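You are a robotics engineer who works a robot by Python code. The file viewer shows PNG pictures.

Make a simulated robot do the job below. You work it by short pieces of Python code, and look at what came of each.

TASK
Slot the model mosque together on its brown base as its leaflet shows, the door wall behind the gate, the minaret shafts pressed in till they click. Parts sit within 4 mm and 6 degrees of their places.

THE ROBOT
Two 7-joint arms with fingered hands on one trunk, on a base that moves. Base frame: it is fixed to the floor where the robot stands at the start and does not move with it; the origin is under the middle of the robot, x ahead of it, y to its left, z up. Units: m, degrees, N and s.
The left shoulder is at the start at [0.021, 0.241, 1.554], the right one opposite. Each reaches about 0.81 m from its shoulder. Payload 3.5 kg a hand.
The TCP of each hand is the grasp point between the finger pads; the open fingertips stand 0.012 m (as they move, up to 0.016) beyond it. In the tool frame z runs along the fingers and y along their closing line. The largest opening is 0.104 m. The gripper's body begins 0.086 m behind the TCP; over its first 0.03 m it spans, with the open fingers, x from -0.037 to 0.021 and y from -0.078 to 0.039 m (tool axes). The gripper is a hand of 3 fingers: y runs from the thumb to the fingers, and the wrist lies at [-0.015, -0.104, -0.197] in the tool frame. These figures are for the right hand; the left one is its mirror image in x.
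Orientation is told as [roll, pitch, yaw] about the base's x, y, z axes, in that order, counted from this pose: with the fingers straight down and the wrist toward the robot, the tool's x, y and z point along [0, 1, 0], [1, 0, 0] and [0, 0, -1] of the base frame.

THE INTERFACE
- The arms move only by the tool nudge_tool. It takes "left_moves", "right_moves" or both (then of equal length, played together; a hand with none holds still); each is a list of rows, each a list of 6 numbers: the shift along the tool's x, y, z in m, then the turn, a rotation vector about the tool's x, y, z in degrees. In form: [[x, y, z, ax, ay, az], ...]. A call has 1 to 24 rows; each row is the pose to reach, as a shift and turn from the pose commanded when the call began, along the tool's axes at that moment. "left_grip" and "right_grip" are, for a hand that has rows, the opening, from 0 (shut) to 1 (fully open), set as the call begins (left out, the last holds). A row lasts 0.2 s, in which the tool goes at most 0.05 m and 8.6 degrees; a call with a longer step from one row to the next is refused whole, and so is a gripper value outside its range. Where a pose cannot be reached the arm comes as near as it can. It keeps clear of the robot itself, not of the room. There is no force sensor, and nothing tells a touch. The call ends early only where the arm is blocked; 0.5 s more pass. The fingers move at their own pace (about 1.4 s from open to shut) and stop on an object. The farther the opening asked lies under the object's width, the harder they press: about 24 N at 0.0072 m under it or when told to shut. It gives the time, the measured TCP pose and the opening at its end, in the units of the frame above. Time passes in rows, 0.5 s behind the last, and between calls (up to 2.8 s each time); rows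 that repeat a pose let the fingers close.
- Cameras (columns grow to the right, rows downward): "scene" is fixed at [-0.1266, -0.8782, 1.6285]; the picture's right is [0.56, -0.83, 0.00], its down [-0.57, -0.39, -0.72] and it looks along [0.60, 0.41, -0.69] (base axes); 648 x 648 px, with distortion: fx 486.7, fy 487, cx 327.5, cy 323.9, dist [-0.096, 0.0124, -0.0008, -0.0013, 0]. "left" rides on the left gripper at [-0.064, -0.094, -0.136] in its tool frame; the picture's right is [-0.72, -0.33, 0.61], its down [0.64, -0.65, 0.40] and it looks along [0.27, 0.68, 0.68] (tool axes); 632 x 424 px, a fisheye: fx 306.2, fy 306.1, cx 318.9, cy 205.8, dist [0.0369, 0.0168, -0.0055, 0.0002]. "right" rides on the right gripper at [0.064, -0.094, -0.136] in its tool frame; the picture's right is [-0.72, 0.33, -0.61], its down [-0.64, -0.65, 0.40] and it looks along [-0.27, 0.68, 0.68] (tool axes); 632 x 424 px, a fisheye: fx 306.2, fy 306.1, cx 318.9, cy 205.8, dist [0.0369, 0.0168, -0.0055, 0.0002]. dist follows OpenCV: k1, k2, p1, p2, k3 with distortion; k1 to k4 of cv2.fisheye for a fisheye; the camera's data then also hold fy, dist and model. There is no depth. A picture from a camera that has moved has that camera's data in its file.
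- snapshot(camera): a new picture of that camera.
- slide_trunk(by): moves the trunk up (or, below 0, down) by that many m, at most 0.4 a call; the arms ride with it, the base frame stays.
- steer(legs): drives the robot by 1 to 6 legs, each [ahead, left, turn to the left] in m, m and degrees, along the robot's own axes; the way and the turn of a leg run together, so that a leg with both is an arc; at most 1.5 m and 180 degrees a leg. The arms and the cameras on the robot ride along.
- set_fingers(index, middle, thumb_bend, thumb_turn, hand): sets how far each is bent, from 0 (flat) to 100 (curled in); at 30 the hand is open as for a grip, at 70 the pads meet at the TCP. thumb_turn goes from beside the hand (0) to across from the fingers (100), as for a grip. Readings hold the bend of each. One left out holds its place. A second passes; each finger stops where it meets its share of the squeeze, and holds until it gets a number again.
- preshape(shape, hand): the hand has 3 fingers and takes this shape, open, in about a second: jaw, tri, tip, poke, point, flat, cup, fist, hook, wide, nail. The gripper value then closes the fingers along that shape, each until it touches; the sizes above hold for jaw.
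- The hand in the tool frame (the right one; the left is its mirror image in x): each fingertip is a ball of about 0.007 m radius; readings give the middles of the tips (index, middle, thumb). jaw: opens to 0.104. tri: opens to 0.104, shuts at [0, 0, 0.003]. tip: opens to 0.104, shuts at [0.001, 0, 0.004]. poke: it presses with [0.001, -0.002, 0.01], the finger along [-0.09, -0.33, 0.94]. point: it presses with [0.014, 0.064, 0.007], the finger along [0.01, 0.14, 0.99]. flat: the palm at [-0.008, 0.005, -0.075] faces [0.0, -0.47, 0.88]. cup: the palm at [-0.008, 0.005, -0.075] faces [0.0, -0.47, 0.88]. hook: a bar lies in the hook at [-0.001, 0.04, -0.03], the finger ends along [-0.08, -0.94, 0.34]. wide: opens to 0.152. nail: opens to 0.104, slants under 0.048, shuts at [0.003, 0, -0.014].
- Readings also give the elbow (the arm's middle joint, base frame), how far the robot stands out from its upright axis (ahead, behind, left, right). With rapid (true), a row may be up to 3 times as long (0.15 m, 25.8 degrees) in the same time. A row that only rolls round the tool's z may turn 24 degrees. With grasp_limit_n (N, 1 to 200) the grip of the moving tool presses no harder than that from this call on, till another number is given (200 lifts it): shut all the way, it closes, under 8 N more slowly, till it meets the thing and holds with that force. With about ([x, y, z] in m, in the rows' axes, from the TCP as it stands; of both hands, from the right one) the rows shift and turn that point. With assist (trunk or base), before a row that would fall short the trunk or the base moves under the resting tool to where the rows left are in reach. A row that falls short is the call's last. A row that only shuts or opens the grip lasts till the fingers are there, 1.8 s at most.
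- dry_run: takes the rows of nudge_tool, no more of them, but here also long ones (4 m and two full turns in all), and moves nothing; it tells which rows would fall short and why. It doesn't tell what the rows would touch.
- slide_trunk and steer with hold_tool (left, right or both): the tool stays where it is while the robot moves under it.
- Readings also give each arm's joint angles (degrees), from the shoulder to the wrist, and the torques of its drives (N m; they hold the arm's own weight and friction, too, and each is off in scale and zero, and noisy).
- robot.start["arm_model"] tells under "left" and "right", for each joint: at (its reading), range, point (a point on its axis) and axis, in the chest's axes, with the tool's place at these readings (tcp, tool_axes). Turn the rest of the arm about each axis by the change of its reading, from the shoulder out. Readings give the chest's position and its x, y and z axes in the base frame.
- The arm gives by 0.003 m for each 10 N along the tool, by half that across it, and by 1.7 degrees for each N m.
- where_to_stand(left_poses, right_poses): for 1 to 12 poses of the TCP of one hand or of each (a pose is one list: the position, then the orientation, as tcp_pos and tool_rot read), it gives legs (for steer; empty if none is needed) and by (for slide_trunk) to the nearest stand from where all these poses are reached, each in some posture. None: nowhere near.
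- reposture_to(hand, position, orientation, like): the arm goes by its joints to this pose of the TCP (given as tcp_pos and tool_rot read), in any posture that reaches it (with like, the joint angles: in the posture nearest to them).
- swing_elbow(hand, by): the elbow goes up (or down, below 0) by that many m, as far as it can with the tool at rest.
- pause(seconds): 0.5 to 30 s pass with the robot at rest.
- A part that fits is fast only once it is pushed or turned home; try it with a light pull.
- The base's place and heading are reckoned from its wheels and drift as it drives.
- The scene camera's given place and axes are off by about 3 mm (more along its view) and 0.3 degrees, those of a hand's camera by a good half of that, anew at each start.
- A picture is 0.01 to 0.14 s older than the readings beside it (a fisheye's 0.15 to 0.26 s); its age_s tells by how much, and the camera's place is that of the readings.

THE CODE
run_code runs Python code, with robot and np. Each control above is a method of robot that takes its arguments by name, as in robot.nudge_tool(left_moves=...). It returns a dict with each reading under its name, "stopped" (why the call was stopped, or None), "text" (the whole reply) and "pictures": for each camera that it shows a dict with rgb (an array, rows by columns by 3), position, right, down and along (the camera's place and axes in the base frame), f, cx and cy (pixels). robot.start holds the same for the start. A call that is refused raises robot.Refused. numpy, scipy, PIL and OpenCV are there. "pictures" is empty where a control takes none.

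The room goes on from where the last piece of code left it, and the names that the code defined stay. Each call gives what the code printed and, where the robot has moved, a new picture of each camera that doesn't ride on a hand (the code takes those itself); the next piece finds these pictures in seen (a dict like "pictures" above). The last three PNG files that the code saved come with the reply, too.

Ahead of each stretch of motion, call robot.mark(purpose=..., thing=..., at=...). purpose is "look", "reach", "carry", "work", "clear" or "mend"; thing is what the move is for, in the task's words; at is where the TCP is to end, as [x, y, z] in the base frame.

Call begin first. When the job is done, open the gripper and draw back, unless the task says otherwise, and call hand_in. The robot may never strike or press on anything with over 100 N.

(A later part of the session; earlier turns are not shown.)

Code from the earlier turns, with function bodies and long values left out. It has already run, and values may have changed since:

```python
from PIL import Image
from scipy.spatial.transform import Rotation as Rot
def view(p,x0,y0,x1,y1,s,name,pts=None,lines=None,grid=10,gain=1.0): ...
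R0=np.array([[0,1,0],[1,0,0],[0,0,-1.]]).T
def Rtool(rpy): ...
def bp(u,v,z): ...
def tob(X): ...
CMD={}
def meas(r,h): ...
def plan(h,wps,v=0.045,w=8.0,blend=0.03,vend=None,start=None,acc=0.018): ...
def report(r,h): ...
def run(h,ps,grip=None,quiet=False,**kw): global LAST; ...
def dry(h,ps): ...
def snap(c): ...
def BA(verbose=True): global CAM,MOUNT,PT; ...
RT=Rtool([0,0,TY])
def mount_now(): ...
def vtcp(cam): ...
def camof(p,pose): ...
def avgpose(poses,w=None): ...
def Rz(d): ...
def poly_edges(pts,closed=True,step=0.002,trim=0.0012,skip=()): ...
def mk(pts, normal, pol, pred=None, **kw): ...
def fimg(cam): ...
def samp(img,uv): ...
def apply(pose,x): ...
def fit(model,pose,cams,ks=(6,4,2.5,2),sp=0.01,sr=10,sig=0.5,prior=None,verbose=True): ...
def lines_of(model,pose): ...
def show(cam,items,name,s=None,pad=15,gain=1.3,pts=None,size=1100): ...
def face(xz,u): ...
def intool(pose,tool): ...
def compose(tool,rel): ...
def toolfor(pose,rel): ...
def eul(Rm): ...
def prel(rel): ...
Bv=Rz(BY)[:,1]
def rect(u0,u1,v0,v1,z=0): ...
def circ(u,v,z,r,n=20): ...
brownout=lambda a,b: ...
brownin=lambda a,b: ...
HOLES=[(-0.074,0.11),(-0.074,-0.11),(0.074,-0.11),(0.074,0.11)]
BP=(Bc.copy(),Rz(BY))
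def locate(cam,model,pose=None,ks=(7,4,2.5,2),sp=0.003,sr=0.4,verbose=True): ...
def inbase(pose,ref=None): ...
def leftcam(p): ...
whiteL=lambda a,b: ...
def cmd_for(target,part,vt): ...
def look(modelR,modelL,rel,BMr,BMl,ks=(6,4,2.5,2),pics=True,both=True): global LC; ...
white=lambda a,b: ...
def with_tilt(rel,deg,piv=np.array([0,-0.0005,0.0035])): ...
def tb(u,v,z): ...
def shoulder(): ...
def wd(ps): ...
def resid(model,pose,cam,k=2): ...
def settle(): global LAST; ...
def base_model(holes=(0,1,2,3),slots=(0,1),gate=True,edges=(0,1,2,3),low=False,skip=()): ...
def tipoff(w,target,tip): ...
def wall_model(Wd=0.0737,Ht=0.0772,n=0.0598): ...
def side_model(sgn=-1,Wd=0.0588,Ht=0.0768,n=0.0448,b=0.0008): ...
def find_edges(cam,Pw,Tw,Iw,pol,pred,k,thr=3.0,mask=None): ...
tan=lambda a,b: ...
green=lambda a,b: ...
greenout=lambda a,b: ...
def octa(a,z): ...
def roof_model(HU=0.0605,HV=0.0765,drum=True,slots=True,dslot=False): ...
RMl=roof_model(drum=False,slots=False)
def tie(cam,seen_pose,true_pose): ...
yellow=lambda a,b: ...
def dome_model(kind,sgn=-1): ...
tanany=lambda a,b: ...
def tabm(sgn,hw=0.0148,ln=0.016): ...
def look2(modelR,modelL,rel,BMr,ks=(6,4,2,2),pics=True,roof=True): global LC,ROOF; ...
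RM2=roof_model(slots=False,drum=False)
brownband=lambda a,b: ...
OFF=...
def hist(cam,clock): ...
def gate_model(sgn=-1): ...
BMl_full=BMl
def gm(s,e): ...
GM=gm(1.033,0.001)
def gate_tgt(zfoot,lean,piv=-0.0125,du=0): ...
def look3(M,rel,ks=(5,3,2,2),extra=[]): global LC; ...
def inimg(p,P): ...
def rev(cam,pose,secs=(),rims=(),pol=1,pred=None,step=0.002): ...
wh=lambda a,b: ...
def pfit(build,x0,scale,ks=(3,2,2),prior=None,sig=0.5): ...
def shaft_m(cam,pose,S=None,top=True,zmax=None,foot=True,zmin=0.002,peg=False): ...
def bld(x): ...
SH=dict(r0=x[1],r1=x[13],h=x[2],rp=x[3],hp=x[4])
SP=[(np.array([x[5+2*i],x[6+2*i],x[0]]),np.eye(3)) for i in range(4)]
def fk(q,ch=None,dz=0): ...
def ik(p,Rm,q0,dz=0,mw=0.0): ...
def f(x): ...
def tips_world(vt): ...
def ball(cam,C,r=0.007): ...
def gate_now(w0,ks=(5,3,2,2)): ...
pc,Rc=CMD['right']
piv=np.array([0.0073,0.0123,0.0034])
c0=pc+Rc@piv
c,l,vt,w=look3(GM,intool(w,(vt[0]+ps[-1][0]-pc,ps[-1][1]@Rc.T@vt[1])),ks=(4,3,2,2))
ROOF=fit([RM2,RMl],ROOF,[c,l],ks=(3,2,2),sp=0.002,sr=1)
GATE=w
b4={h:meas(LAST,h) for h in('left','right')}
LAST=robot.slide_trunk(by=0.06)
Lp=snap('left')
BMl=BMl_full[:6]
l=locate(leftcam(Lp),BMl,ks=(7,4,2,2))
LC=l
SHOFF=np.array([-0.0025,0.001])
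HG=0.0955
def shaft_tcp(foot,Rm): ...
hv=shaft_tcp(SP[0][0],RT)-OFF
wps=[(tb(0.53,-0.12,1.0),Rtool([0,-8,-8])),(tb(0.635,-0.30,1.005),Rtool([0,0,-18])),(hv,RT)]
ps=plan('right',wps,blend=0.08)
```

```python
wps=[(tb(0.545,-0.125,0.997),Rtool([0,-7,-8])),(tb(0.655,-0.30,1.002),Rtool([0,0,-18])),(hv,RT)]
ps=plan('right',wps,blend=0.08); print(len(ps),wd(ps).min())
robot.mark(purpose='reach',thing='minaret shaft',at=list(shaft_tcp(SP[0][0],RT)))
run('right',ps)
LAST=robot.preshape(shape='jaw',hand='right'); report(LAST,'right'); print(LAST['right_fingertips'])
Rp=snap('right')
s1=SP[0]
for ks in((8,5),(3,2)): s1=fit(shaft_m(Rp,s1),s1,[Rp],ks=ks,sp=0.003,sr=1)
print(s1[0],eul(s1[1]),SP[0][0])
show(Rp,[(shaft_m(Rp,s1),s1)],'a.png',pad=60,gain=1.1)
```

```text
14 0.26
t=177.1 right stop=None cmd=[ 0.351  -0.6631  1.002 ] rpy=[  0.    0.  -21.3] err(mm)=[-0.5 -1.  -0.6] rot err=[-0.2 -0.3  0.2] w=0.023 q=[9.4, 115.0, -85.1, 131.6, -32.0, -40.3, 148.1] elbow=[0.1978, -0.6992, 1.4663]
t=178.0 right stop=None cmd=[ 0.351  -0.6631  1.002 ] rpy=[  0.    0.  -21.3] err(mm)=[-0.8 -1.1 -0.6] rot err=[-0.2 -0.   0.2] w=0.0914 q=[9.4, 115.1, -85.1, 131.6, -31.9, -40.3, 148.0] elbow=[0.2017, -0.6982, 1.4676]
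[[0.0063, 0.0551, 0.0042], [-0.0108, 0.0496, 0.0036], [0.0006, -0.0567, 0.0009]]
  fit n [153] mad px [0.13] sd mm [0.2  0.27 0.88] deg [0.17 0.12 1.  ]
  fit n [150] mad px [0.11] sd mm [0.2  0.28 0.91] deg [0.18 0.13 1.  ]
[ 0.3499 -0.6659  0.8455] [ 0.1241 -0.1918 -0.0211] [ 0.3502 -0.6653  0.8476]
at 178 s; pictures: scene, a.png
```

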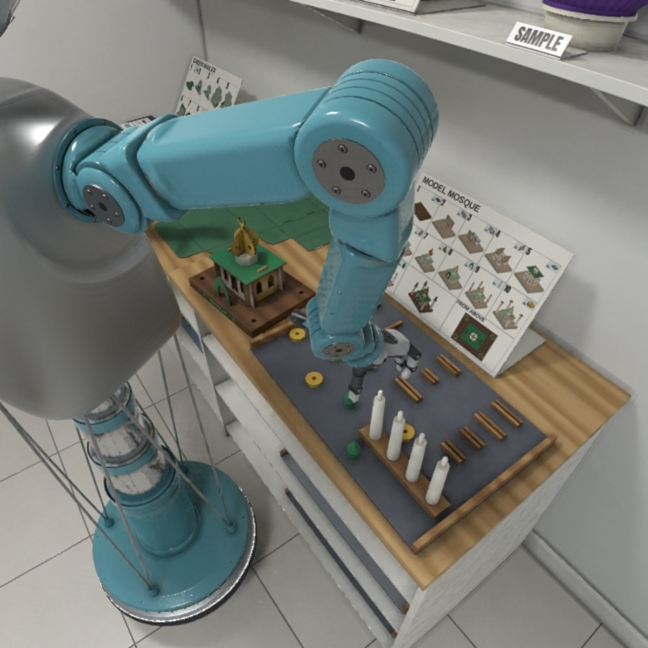

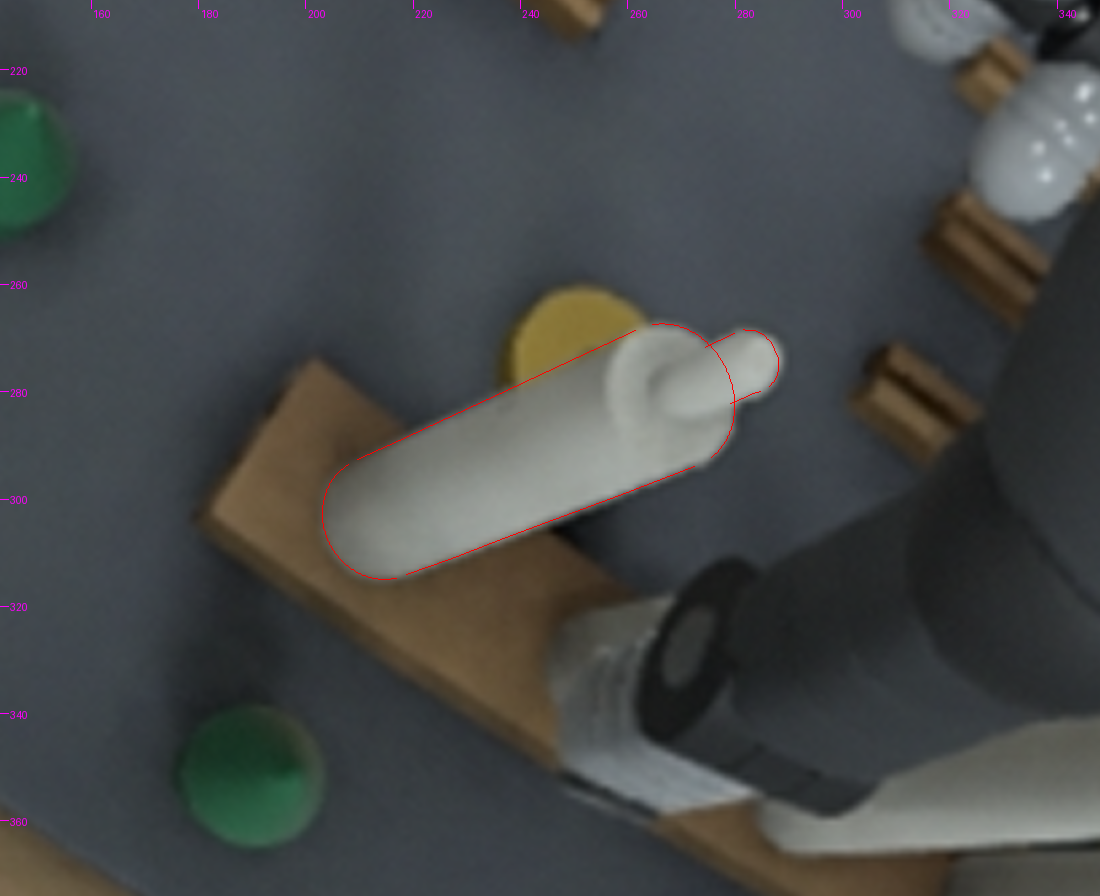

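```python
vt=vtcp(Rp)
def grasp_cmd(foot,vt): return CMD['right'][0]+(shaft_tcp(foot,vt[1])-vt[0])
foot=s1[0].copy(); foot[2]=0.8465
g=grasp_cmd(foot,vt); print(g,g-CMD['right'][0])
robot.mark(purpose='reach',thing='minaret shaft',at=list(g))
run('right',plan('right',[(g+[0,0,0.025],RT,0.02),(g,RT,0.012)]),grip=0.40); settle()
Rp=snap('right'); vt=vtcp(Rp); s2=s1
for ks in((8,5),(3,2)): s2=fit(shaft_m(Rp,s2),s2,[Rp],ks=ks,sp=0.003,sr=1)
print(s2[0],eul(s2[1])); 
def axis_in_tool(s,vt,z=0.0035):
    o,Rr=intool(s,vt); a=Rr[:,2]; t=(z-o[2])/a[2]; print('  axis at pads (x,y mm)',((o+t*a)[:2]*1000).round(2),'grip height',round(t*1000,1),'foot',(o*1000).round(1),'tilt deg',np.degrees(a[:2]).round(2))
axis_in_tool(s2,vt); print(LAST['right_fingertips'])
show(Rp,[(shaft_m(Rp,s2),s2)],'a.png',pad=40,gain=1.1)
```

```text
[ 0.3524 -0.6592  0.9442] [ 0.0014  0.0039 -0.0578]
t=179.4 right stop=None cmd=[ 0.3524 -0.6592  0.9442] rpy=[  0.    0.  -21.3] err(mm)=[-0.7 -1.  -1. ] rot err=[-0.2 -0.   0.2] w=0.0431 q=[8.8, 102.9, -85.9, 123.5, -31.6, -44.1, 145.6] elbow=[0.2107, -0.714, 1.4059]
t=179.9 right stop=None cmd=[ 0.3524 -0.6592  0.9442] rpy=[  0.    0.  -21.3] err(mm)=[-0.9 -1.1 -0.9] rot err=[-0.2 -0.   0.2] w=0.0407 q=[8.8, 102.9, -86.0, 123.5, -31.7, -44.1, 145.7] elbow=[0.2107, -0.714, 1.4059]
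  fit n [141] mad px [0.29] sd mm [0.17 0.23 0.59] deg [0.2  0.14 1.  ]
  fit n [130] mad px [0.22] sd mm [0.18 0.25 0.63] deg [0.22 0.15 1.  ]
[ 0.3517 -0.6671  0.8408] [-1.2823 -1.0281  0.0081]
  axis at pads (x,y mm) [-3.5   0.05] grip height 96.1 foot [-4.5  2.  99.6] tilt deg [ 0.61 -1.14]
[[0.0058, 0.027, 0.0036], [-0.0108, 0.0277, 0.0035], [0.0003, -0.0285, 0.0029]]
at 180 s; pictures: scene, a.png
```

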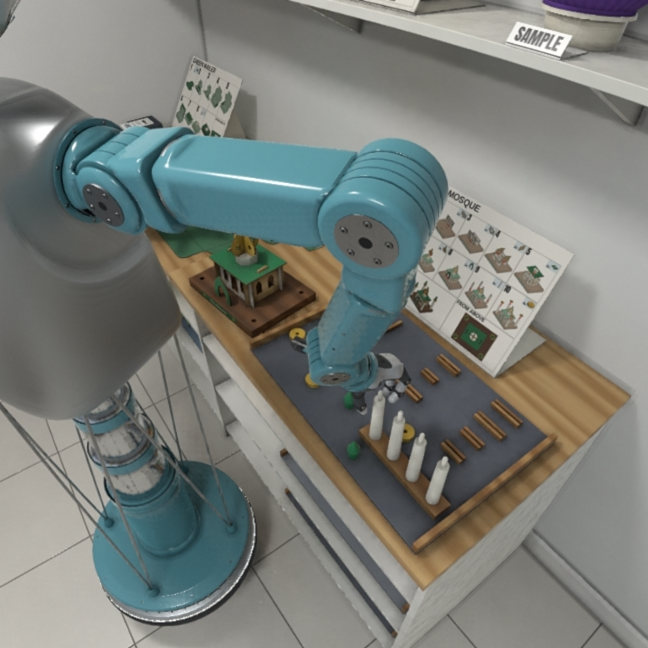

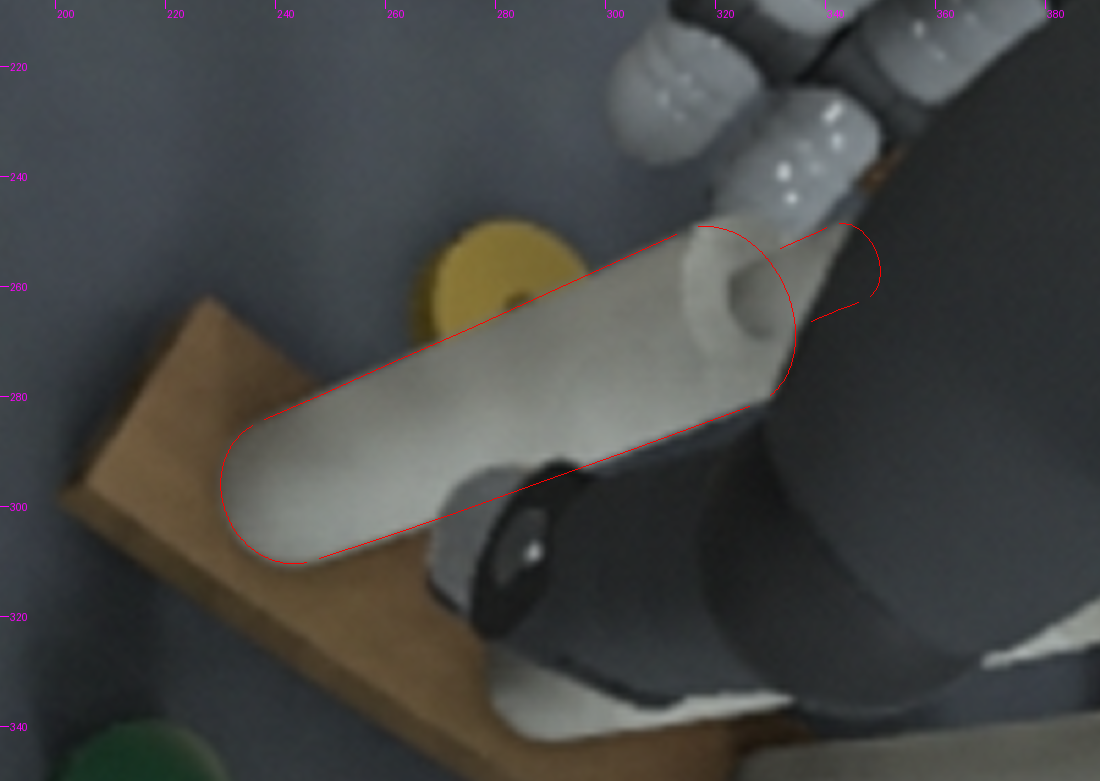

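```python
run('right',[CMD['right']],grip=0.0,grasp_limit_n=200)
print(LAST['right_fingertips'])
Rp=snap('right'); vt=vtcp(Rp)
def held_m(cam,pose): return shaft_m(cam,pose,top=False,zmax=0.07)
s3=(foot.copy(),np.eye(3))
for ks in((8,5),(3,2)): s3=fit(held_m(Rp,s3),s3,[Rp],ks=ks,sp=0.002,sr=1.5)
print(s3[0],eul(s3[1])); axis_in_tool(s3,vt)
show(Rp,[(held_m(Rp,s3),s3)],'a.png',pad=50,gain=1.1)
view(snap('scene'),340,360,440,460,9,'b.png')
```

```text
t=181.8 right stop=None cmd=[ 0.3524 -0.6592  0.9442] rpy=[  0.    0.  -21.3] err(mm)=[-0.8 -1.2 -0.9] rot err=[-0.2 -0.   0.2] w=0.0089 q=[8.8, 102.9, -86.0, 123.5, -31.7, -44.2, 145.7] elbow=[0.2107, -0.714, 1.4059]
[[0.0051, 0.001, 0.0021], [-0.0116, 0.0131, 0.0038], [0.0019, -0.0105, 0.0]]
  fit n [87] mad px [0.07] sd mm [0.31 0.46 1.13] deg [1.02 0.49 1.43]
  fit n [87] mad px [0.07] sd mm [0.3  0.44 1.08] deg [1.03 0.5  1.5 ]
[ 0.3501 -0.6652  0.8457] [ 0.6986 -3.1535 -0.2997]
  axis at pads (x,y mm) [-6.55 -4.28] grip height 91.3 foot [-3.4 -0.5 94.7] tilt deg [-2.   -2.38]
at 182 s; pictures: scene, a.png, b.png
```

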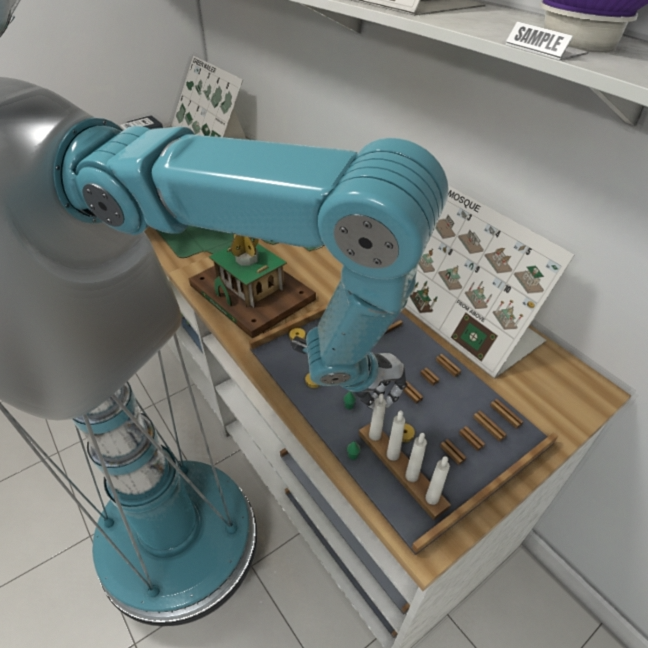

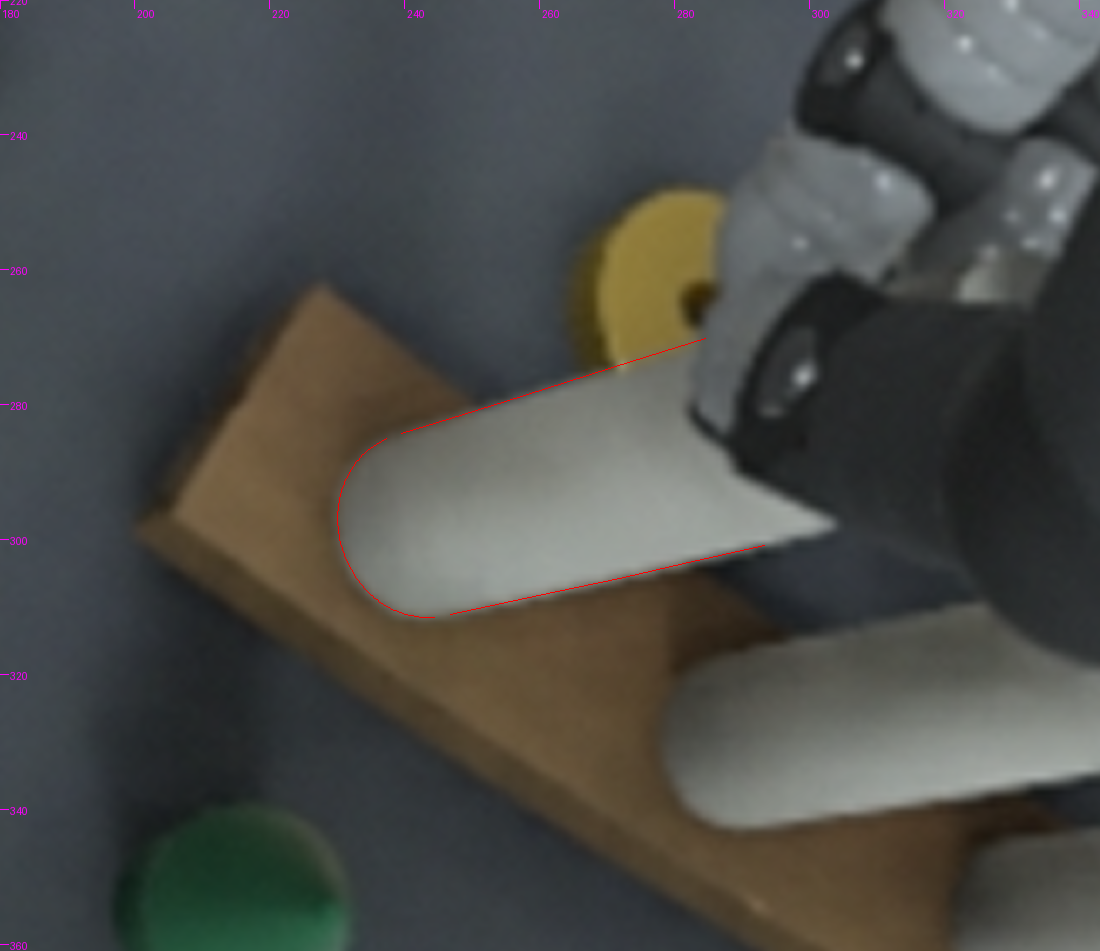

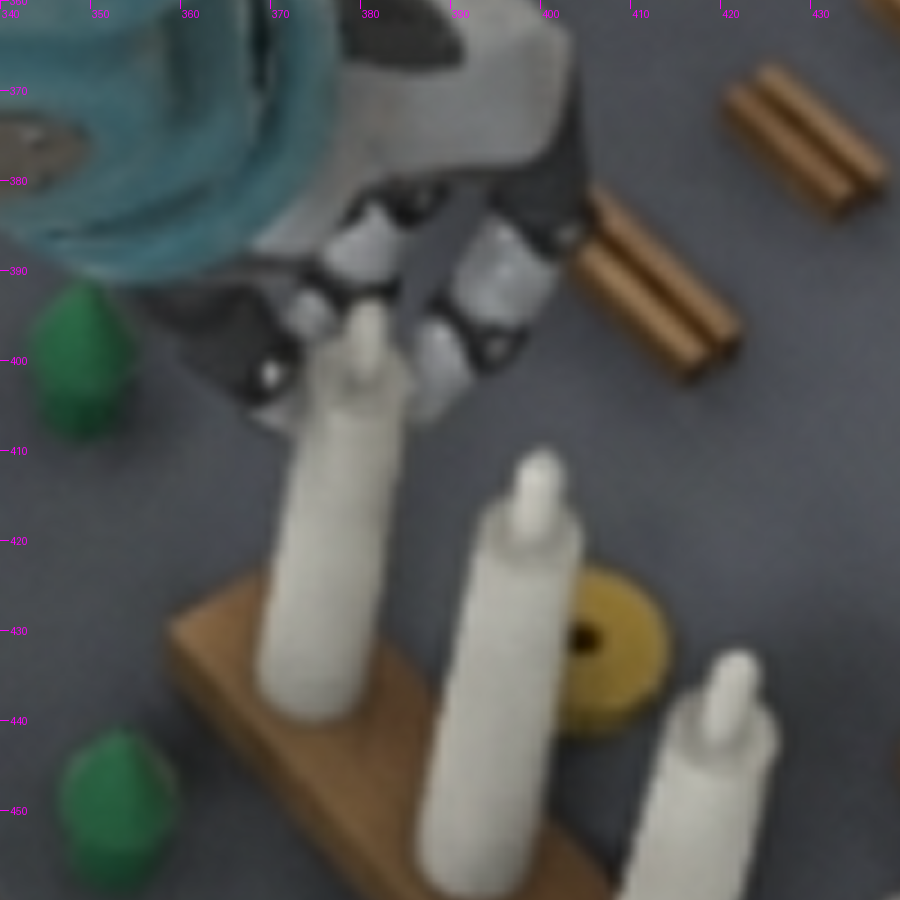

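```python
def scn():
    q=dict(CAM['S']); q['rgb']=snap('scene')['rgb']; q.pop('_f',None); return q
Sn=scn()
s4=s3
for ks in((5,3),(2,2)): s4=fit([held_m(Rp,s4),shaft_m(Sn,s4,top=False,zmax=0.095)],s4,[Rp,Sn],ks=ks,sp=0.003,sr=4)
print(s4[0],eul(s4[1])); axis_in_tool(s4,vt)
show(Sn,[(shaft_m(Sn,s4),s4)],'b.png',pad=20,gain=1.0,size=800)
```

```text
fit n [85, 120] mad px [0.08, 0.09] sd mm [0.11 0.13 0.34] deg [0.17 0.18 2.11]
  fit n [86, 120] mad px [0.07, 0.12] sd mm [0.11 0.13 0.34] deg [0.2  0.18 2.35]
[ 0.3496 -0.6644  0.8471] [ 2.6004 -2.2695 -0.0587]
  axis at pads (x,y mm) [-8.26 -2.53] grip height 90.0 foot [-2.8 -1.2 93.3] tilt deg [-3.47 -0.87]
at 182 s; pictures: b.png
```

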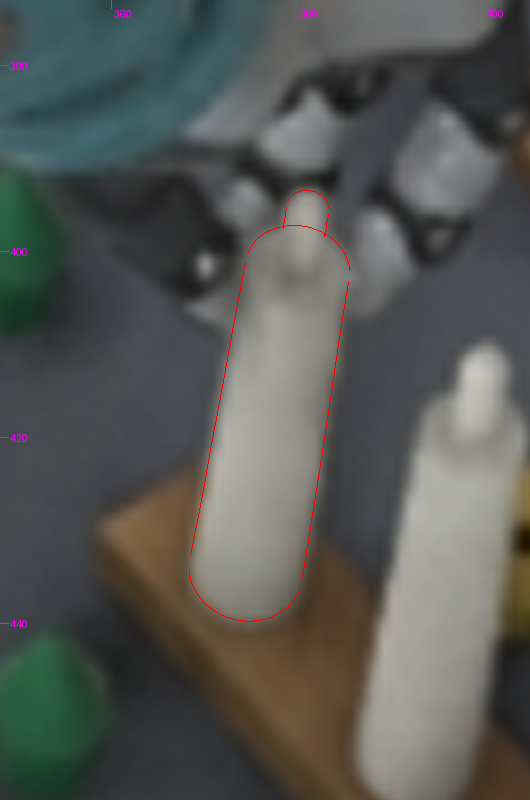

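```python
pc,Rc=CMD['right']; g=pc+Rc@np.array([-0.0008,-0.0018,0])
robot.mark(purpose='mend',thing='minaret shaft',at=list(g))
run('right',[(pc,Rc),(g,Rc),(g,Rc)],grip=0.30); settle()
def shaft_now(s,top=False,ks=((5,3),(2,2)),zmax=0.07):
    Rp=snap('right'); vt=vtcp(Rp); Sn=scn()
    for k in ks: s=fit([shaft_m(Rp,s,top=False,zmax=zmax),shaft_m(Sn,s,top=False,zmax=0.095)],s,[Rp,Sn],ks=k,sp=0.003,sr=4,verbose=k==ks[-1])
    print(s[0],eul(s[1])); axis_in_tool(s,vt); print(LAST['right_fingertips'])
    show(Rp,[(shaft_m(Rp,s),s)],'a.png',pad=40,gain=1.1,size=900); show(Sn,[(shaft_m(Sn,s),s)],'b.png',pad=20,gain=1.0,size=700)
    return s,vt
s4,vt=shaft_now((s4[0],np.eye(3)))
```

```text
t=183.5 right stop=None cmd=[ 0.3504 -0.6593  0.9442] rpy=[  0.    0.  -21.3] err(mm)=[-1.2 -0.9 -1.6] rot err=[-0.1 -0.1  0.2] w=0.0318 q=[8.7, 103.0, -86.4, 123.6, -32.3, -44.4, 146.2] elbow=[0.208, -0.7133, 1.406]
t=184.1 right stop=None cmd=[ 0.3504 -0.6593  0.9442] rpy=[  0.    0.  -21.3] err(mm)=[-1.4 -1.  -1.6] rot err=[-0.2 -0.   0.2] w=0.0318 q=[8.7, 103.0, -86.4, 123.6, -32.3, -44.4, 146.2] elbow=[0.208, -0.7133, 1.406]
  fit n [79, 120] mad px [0.13, 0.1] sd mm [0.13 0.14 0.4 ] deg [0.16 0.2  2.2 ]
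[ 0.3501 -0.6651  0.8478] [-0.1041 -0.2358 -0.115 ]
  axis at pads (x,y mm) [-2.87  1.73] grip height 92.1 foot [-2.6  1.6 95.6] tilt deg [-0.15  0.06]
[[0.0063, 0.0219, 0.0044], [-0.011, 0.0225, 0.0047], [-0.0002, -0.0225, 0.003]]
at 184 s; pictures: scene, a.png, b.png
```

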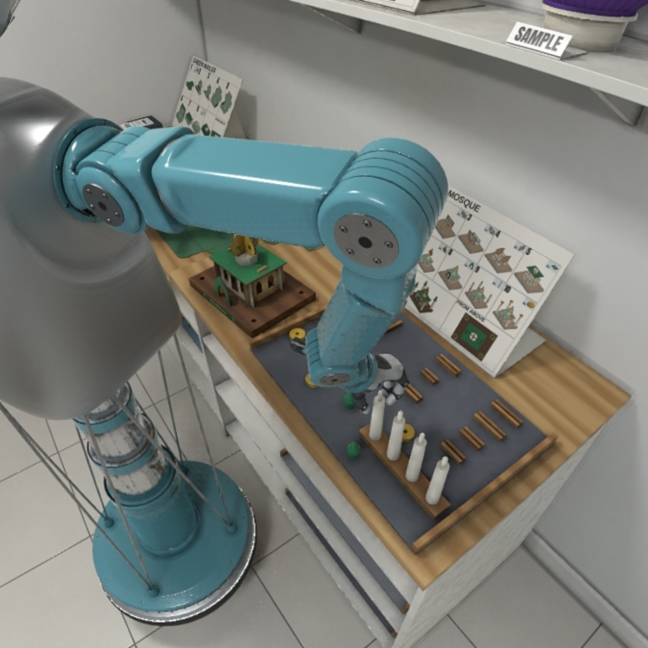

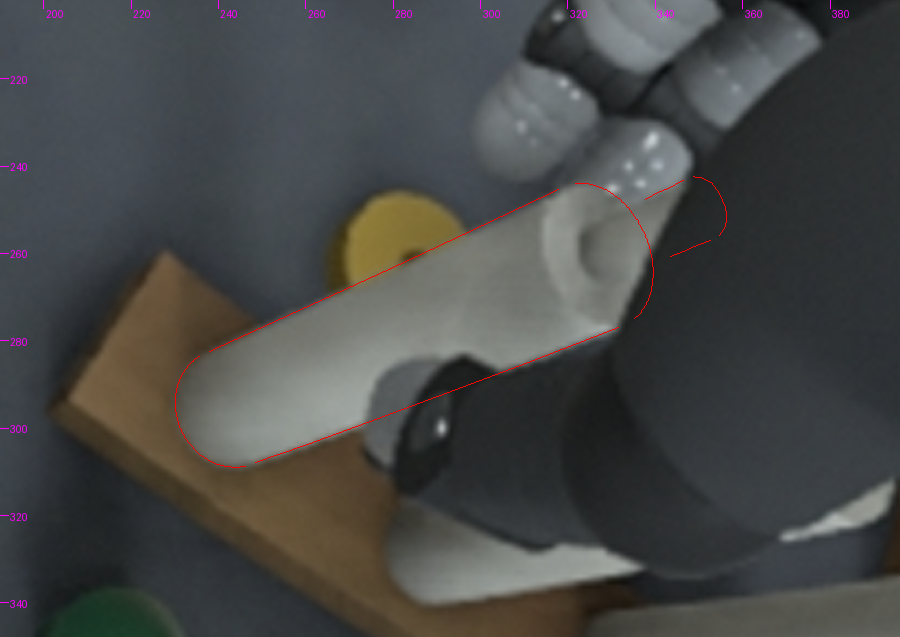

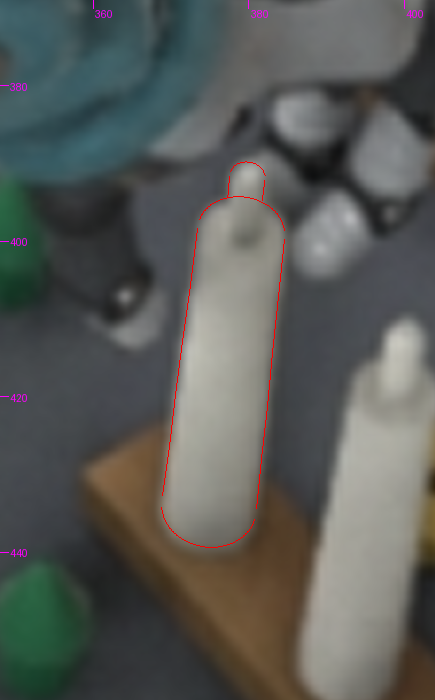

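```python
run('right',[CMD['right']],grip=0.127); settle()
s4,vt=shaft_now(s4); print(LAST['right_bend'])
```

```text
t=185.6 right stop=None cmd=[ 0.3504 -0.6593  0.9442] rpy=[  0.    0.  -21.3] err(mm)=[-1.3 -1.1 -1.7] rot err=[-0.2 -0.   0.2] w=0.0145 q=[8.7, 103.0, -86.4, 123.6, -32.3, -44.4, 146.2] elbow=[0.208, -0.7133, 1.406]
t=186.1 right stop=None cmd=[ 0.3504 -0.6593  0.9442] rpy=[  0.    0.  -21.3] err(mm)=[-1.3 -1.  -1.6] rot err=[-0.2 -0.   0.2] w=0.0136 q=[8.7, 103.0, -86.4, 123.6, -32.3, -44.4, 146.2] elbow=[0.208, -0.7133, 1.406]
  fit n [83, 120] mad px [0.09, 0.14] sd mm [0.13 0.14 0.42] deg [0.22 0.17 2.47]
[ 0.3501 -0.6644  0.8486] [ 0.4059 -2.4603 -4.35  ]
  axis at pads (x,y mm) [-4.12 -1.71] grip height 91.3 foot [-2.1  1.3 94.8] tilt deg [-1.25 -1.9 ]
[[0.0049, 0.01, 0.0036], [-0.0109, 0.0138, 0.0044], [0.0016, -0.0153, 0.0016]]
[69.0, 65.0, 64.0, 100.0]
at 186 s; pictures: scene, a.png, b.png
```

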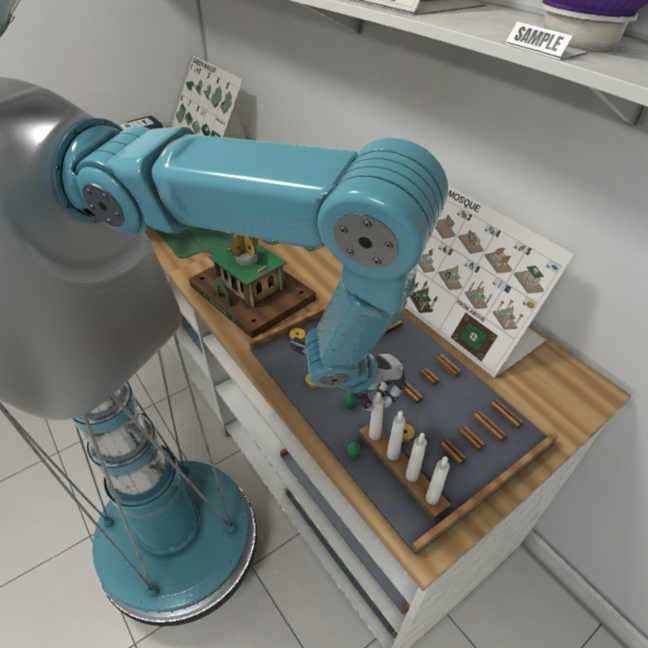

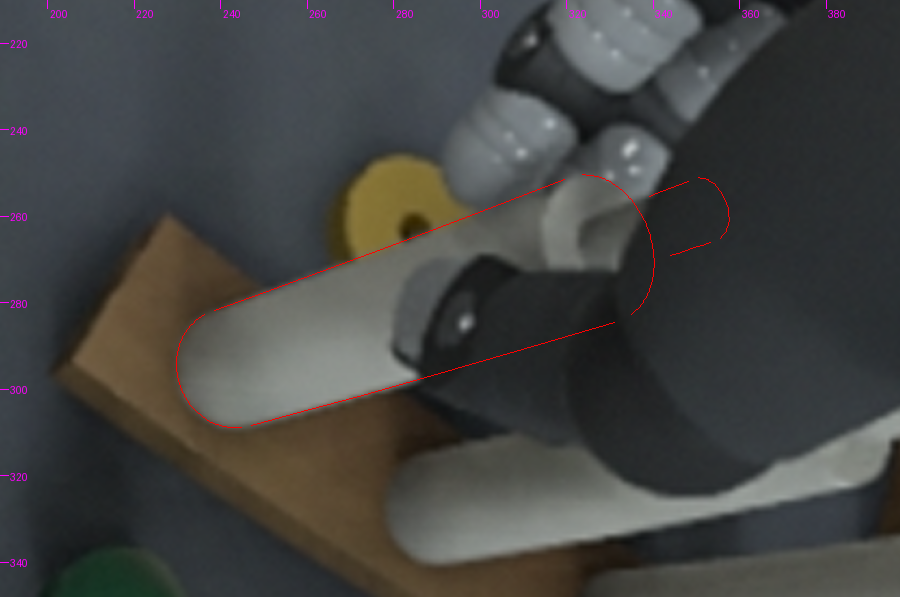

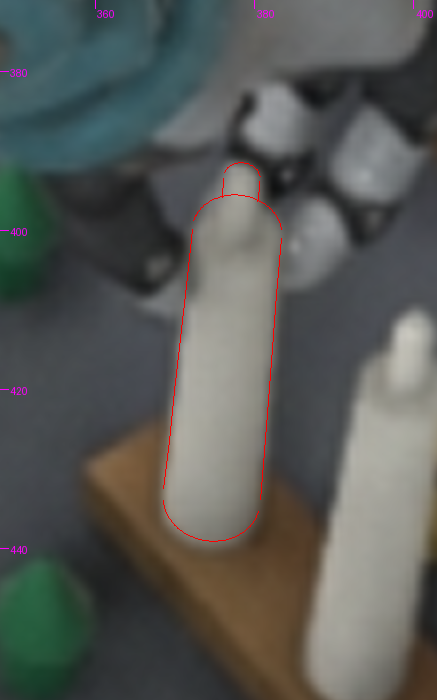

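```python
pc,Rc=CMD['right']
robot.mark(purpose='carry',thing='minaret shaft',at=list(bp(0.074,0.11,0.0955)))
run('right',plan('right',[(pc+[0,0,0.035],Rc,0.012)])); print(LAST['right_fingertips']); settle()
s5,vt=shaft_now((s4[0]+[0,0,0.035],s4[1]),ks=((8,5),(4,3),(2,2))); print(LAST['right_bend'])
Sn=scn(); view(Sn,355,405,400,455,18,'c.png',gain=1.2,pts=[s5[0]+s5[1]@[0,0,-z] for z in(0,0.005,0.01,0.015,0.02)])
```

```text
t=187.4 right stop=None cmd=[ 0.3504 -0.6593  0.9792] rpy=[  0.    0.  -21.3] err(mm)=[-0.4 -2.  -1.1] rot err=[-0.2 -0.   0.2] w=0.0127 q=[6.6, 109.0, -83.7, 128.4, -31.5, -43.4, 147.0] elbow=[0.2097, -0.7069, 1.443]
[[0.0064, 0.0088, 0.0031], [-0.0109, 0.0138, 0.0044], [0.0006, -0.0153, 0.0022]]
t=187.9 right stop=None cmd=[ 0.3504 -0.6593  0.9792] rpy=[  0.    0.  -21.3] err(mm)=[-0.3 -1.9 -0.8] rot err=[-0.2 -0.   0.2] w=0.0131 q=[6.7, 109.1, -83.7, 128.4, -31.6, -43.3, 147.0] elbow=[0.2072, -0.7101, 1.4406]
  fit n [78, 120] mad px [0.12, 0.12] sd mm [0.12 0.13 0.36] deg [0.23 0.16 4.  ]
[ 0.3479 -0.6659  0.8784] [-0.4048 -2.2851 -4.5106]
  axis at pads (x,y mm) [-4.61 -2.83] grip height 94.4 foot [-4.   0.4 97.8] tilt deg [-0.37 -1.97]
[[0.0054, 0.0102, 0.0023], [-0.0112, 0.0135, 0.004], [0.0002, -0.0156, 0.0035]]
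[69.0, 65.0, 64.0, 100.0]
at 188 s; pictures: scene, a.png, b.png, c.png
```

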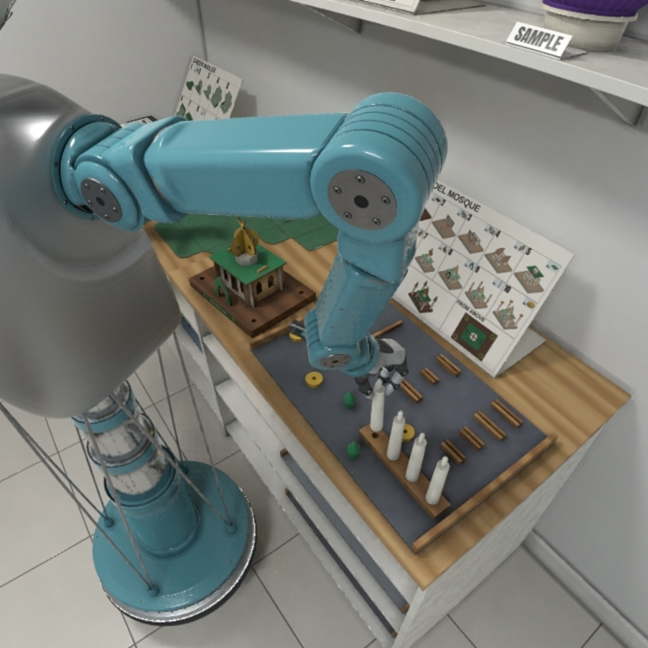

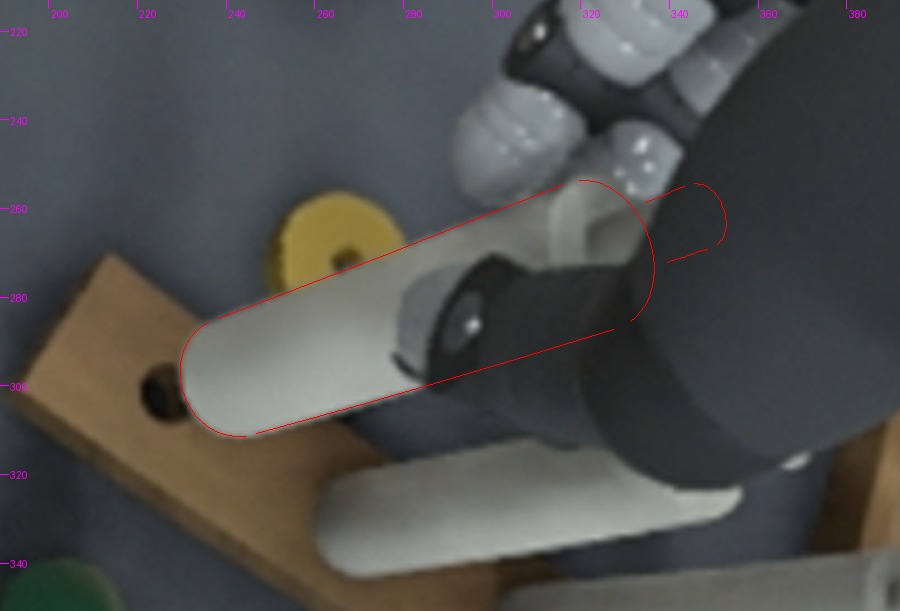

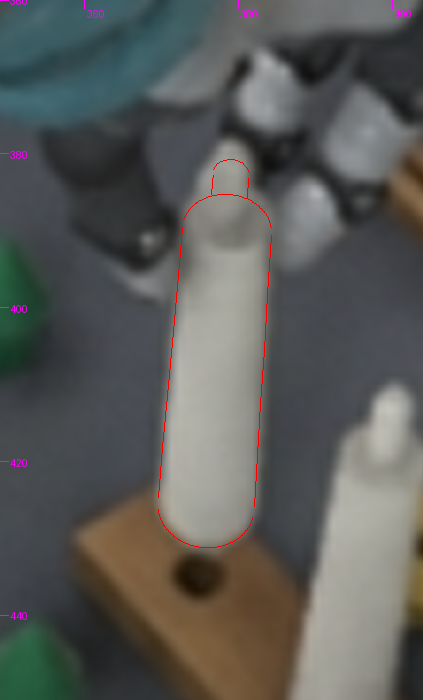

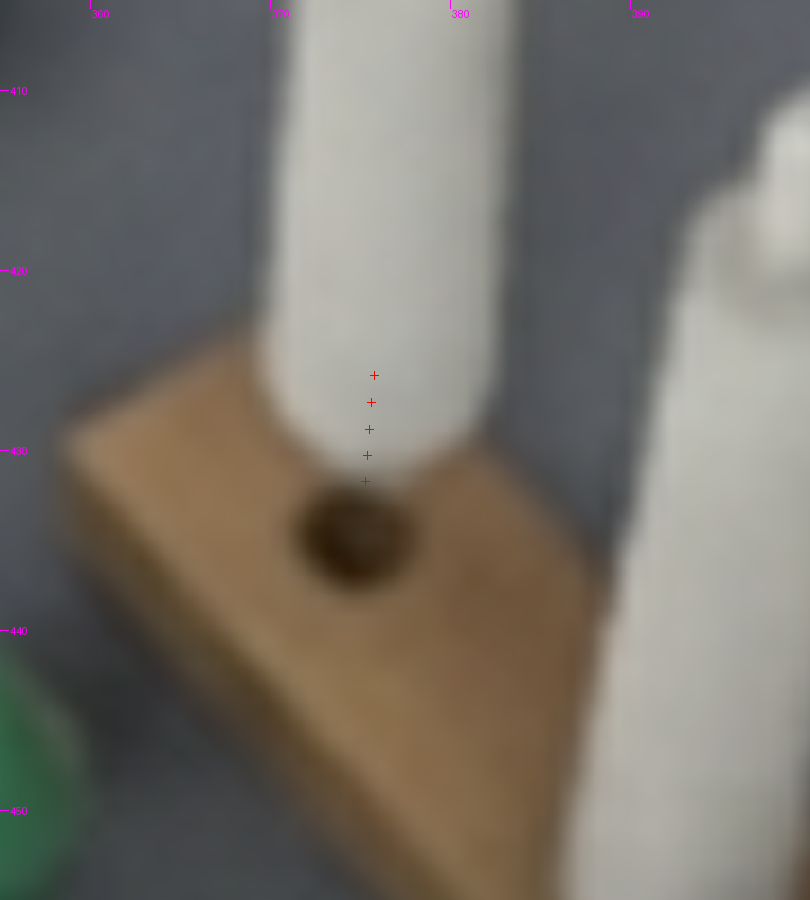

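```python
def upright(rel,yaw):
    """tool rotation near Rtool(yaw) that stands the held round part upright"""
    Rn=Rtool([0,0,yaw]); a=Rn@rel[1][:,2]; ax=np.cross(a,[0,0,1.]); s=np.linalg.norm(ax)
    return Rot.from_rotvec(ax/max(s,1e-12)*np.arcsin(s)).as_matrix()@Rn
rel=intool(s5,vt); rel=(np.array([-0.003,0.001,0.0955]),rel[1])
RB=upright(rel,0); print(eul(RB@R0.T))
hov=bp(*HOLES[3],0.026)-RB@rel[0]-OFF
p0=CMD['right'][0]
wps=[(tb(0.60,-0.44,1.0),RT,0.03),(tb(0.69,-0.28,1.0),Rtool([0,0,-15])),(bp(0.105,-0.09,0.15),Rtool([0,0,-8])),(bp(0.103,0.06,0.145),RB),(hov,RB,0.025)]
ps=plan('right',wps,blend=0.06); print(len(ps),wd(ps)); print(np.array([tob(p)[0] for p,_ in ps]).round(3).tolist()); dry('right',ps)
```

```text
[-0.3729  1.966  -0.0064]
18 [0.3  0.29 0.29 0.29 0.3  0.32 0.33 0.34 0.36 0.38 0.4  0.43 0.45 0.48 0.51 0.52 0.54 0.54]
[[-0.091, -0.501, 0.14], [-0.071, -0.481, 0.149], [-0.044, -0.449, 0.155], [-0.016, -0.414, 0.155], [0.011, -0.379, 0.155], [0.036, -0.343, 0.155], [0.055, -0.303, 0.154], [0.067, -0.26, 0.154], [0.077, -0.217, 0.153], [0.086, -0.173, 0.152], [0.096, -0.13, 0.151], [0.102, -0.086, 0.15], [0.104, -0.042, 0.148], [0.104, 0.002, 0.147], [0.102, 0.047, 0.145], [0.093, 0.081, 0.136], [0.082, 0.101, 0.127], [0.076, 0.114, 0.122]]
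every row is in reach
right fingertips at the last pose, as now bent (base frame): [[0.668, -0.081, 0.962], [0.671, -0.098, 0.961], [0.642, -0.087, 0.963]]
at 188 s; pictures: scene
```

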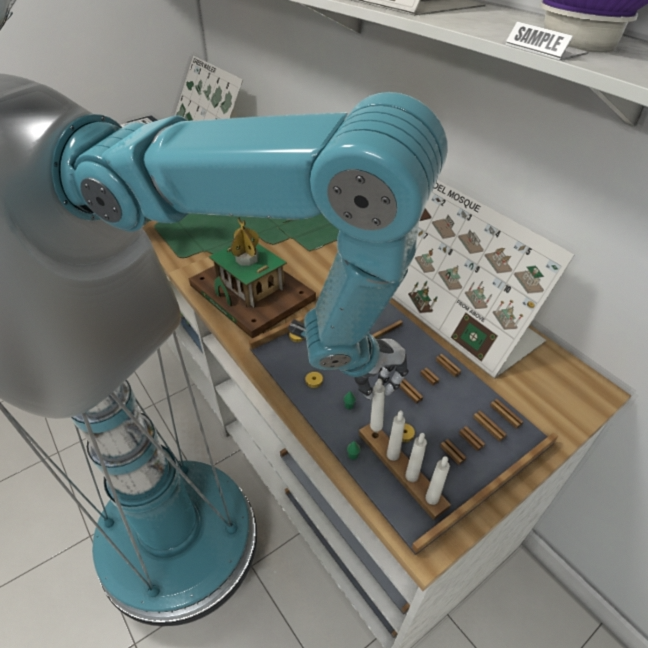

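```python
robot.mark(purpose='carry',thing='minaret shaft',at=list(hov-[0,0,0.026]))
run('right',ps); settle(); print(LAST['right_fingertips'])
Rp=snap('right'); Lp=snap('left')
Image.fromarray(Rp['rgb']).save('a.png'); view(Lp,340,80,560,330,4.4,'b.png',gain=1.4)
```

```text
t=192.1 right stop=None cmd=[ 0.6602 -0.0865  0.9672] rpy=[-0.4  2.  -0. ] err(mm)=[-0.7  0.  -0.4] rot err=[-0.  -0.3 -0.1] w=0.0123 q=[55.9, -4.1, -68.1, 55.5, 14.7, -71.8, 67.6] elbow=[0.4073, -0.3352, 1.1985]
t=192.6 right stop=None cmd=[ 0.6602 -0.0865  0.9672] rpy=[-0.4  2.  -0. ] err(mm)=[-2.8 -0.8 -1.7] rot err=[-0.  -0.3 -0.1] w=0.0123 q=[55.8, -3.9, -68.0, 55.7, 14.7, -71.9, 67.6] elbow=[0.4093, -0.3326, 1.199]
[[0.0054, 0.0102, 0.0023], [-0.0112, 0.0135, 0.004], [0.0002, -0.0156, 0.0035]]
at 193 s; pictures: scene, a.png, b.png
```

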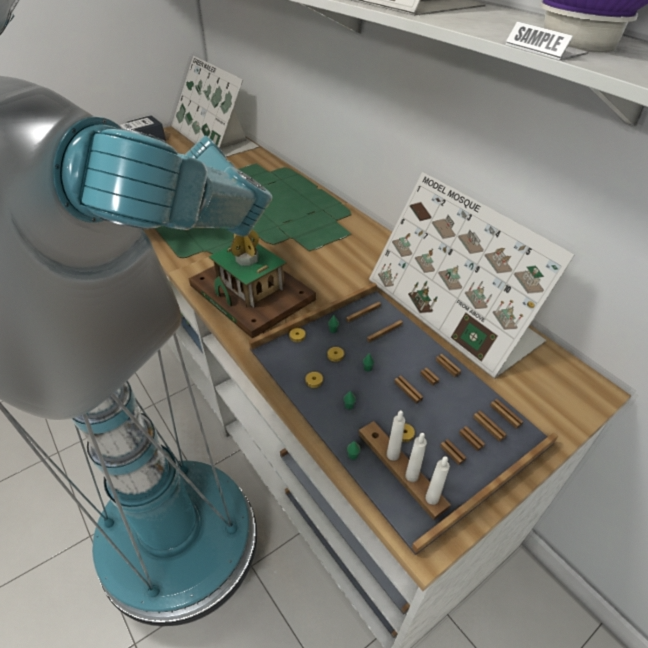

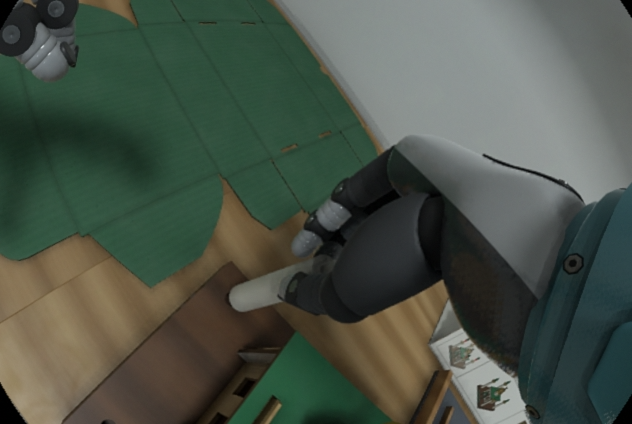

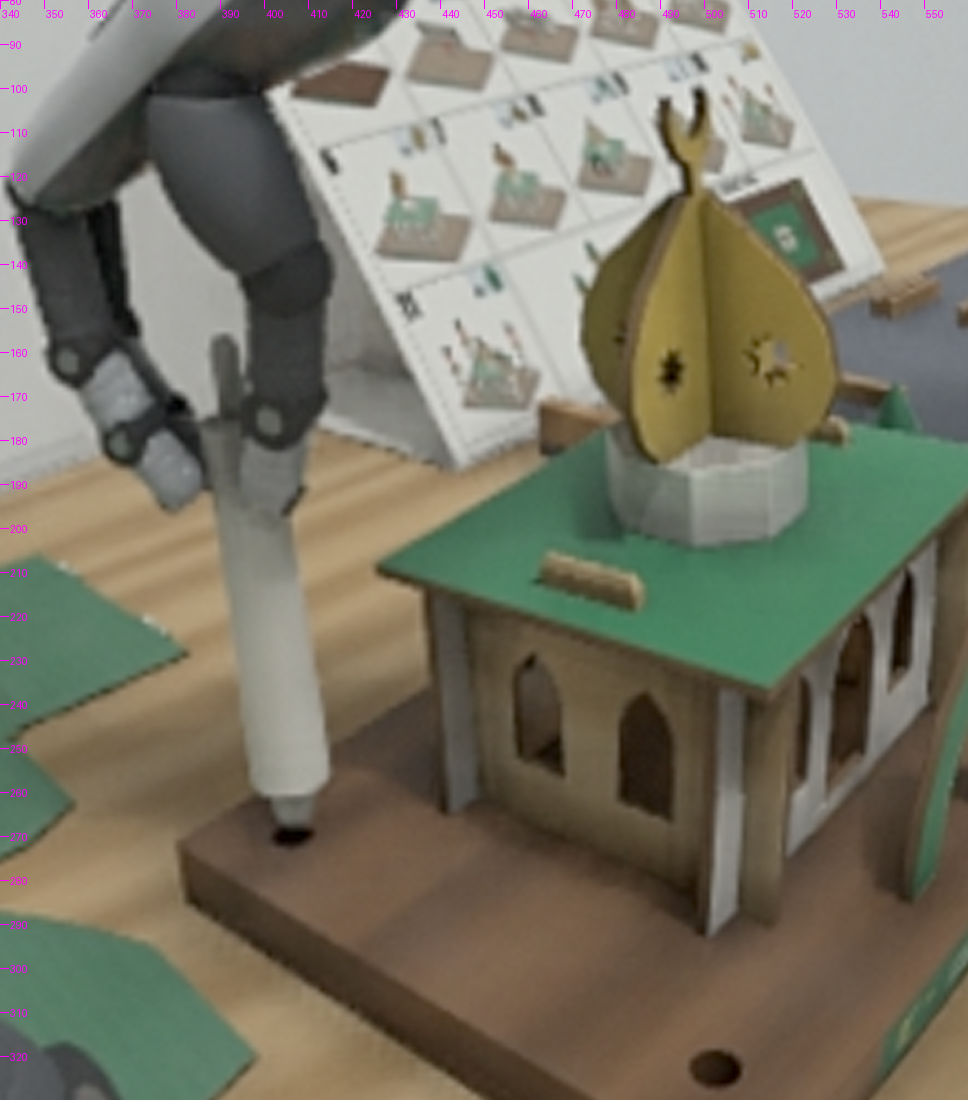

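```python
WP=[-0.5,0.3,0.9]
wh2=lambda a,b:(a.mean(1)>55)&(a[:,2]>0.78*a[:,0])&(a[:,2]>0.78*a[:,1])&((b[:,2]<0.75*b[:,0])|(b[:,2]<0.85*b[:,1])|(a.mean(1)>b.mean(1)+25))
SH['rg']=0.0057; SH['hg']=0.015
def sh_m(cam,pose,zmax=0.07,zmin=0.002,foot=True,peg=False,top=False,S=None):
    S=S or SH; rr=lambda z:S['r0']+(S['r1']-S['r0'])*z/S['h']
    secs=[(zmin,rr(zmin),zmax,rr(zmax))]; rims=[(0,S['r0'],'near',1 if peg else WP,(lambda a,b:a.mean(1)>55) if peg else wh2)] if foot else []
    if peg: secs+=[(-S['hg']+0.002,S['rg'],-0.006,S['rg'])]
    if top: secs+=[(S['h']+0.006,S['rp'],S['h']+S['hp']-0.002,S['rp'],0,None)]; rims+=[(S['h']+S['hp'],S['rp'],'far',0,None,60)]
    return rev(cam,pose,secs,rims,WP,wh2)
def roofb():
    Q=intool(ROOF,BP); return [dict(e,P=Q[0]+e['P']@Q[1].T,T=e['T']@Q[1].T,I=e['I']@Q[1].T,line=Q[0]+e['line']@Q[1].T) for e in RM2]
RMb=roofb()
def cams_now(BMr,BMl,verbose=False):
    global LC
    Rp=snap('right'); Lp=snap('left')
    c=locate(camof(Rp,(CMD['right'][0]+OFF,CMD['right'][1])),BMr,verbose=verbose); l=locate(leftcam(Lp),BMl,ks=(3,2,2),verbose=verbose); LC=l
    vt=vtcp(c); print('tool err',((vt[0]-CMD['right'][0])*1000).round(2),np.degrees(Rot.from_matrix(vt[1]@CMD['right'][1].T).as_rotvec()).round(2))
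    return c,l,vt
def rep(s,i):
    o=(tob(s[0])[0]-np.r_[HOLES[i],0])*1000; a=BP[1].T@s[1][:,2]; print('  foot vs hole',o.round(2),'lean u,v deg',np.degrees(a[:2]).round(2),'peg tip',(o-a*SH['hg']*1000).round(2))
def fit_shaft(s,cs,kw,ks=((7,4),(3,2),(2,))):
    for k in ks: s=fit([sh_m(cm,s,**w_) for cm,w_ in zip(cs,kw)],s,cs,ks=k,sp=0.004,sr=4,verbose=k==ks[-1])
    return s
BMr=base_model(holes=(0,),slots=(),gate=False,edges=(1,2))+RMb
BMl=[BMl_full[i] for i in(0,1,2,3,4)]
c,l,vt=cams_now(BMr,BMl,True)
s=fit_shaft(compose(vt,rel),[c,l],[dict(zmax=0.07),dict(zmax=0.08,peg=True)]); rep(s,3); axis_in_tool(s,vt)
HM=lambda i:base_model(holes=(i,),slots=(),gate=False,edges=())
show(c,[(BMr,BP),(sh_m(c,s),s),(HM(3),BP)],'a.png'); show(l,[(sh_m(l,s,0.08,peg=True,top=True),s),(HM(3),BP)],'b.png',pad=20)
```

```text
fit n [113] mad px [0.05] sd mm [0.37 0.14 0.88] deg [0.19 0.11 0.07]
   model seen off by [-0.67  4.29  6.02] [0.55 0.44 0.17]
  fit n [113] mad px [0.11] sd mm [0.23 0.51 0.38] deg [0.12 0.1  0.08]
   model seen off by [-0.93  0.1   1.02] [ 0.05 -0.    0.04]
tool err [-0.77 -2.98 -6.76] [-0.55 -0.44 -0.17]
  fit n [86, 99] mad px [0.14, 0.35] sd mm [0.16 0.15 0.28] deg [0.5  0.59 3.99]
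  foot vs hole [-0.25 -3.94 20.06] lean u,v deg [ 2.89 -1.78] peg tip [-1.01 -3.48  5.09]
  axis at pads (x,y mm) [-7.68  0.6 ] grip height 92.0 foot [-2.4 -0.9 95.4] tilt deg [-3.27  0.92]
at 193 s; pictures: a.png, b.png
```

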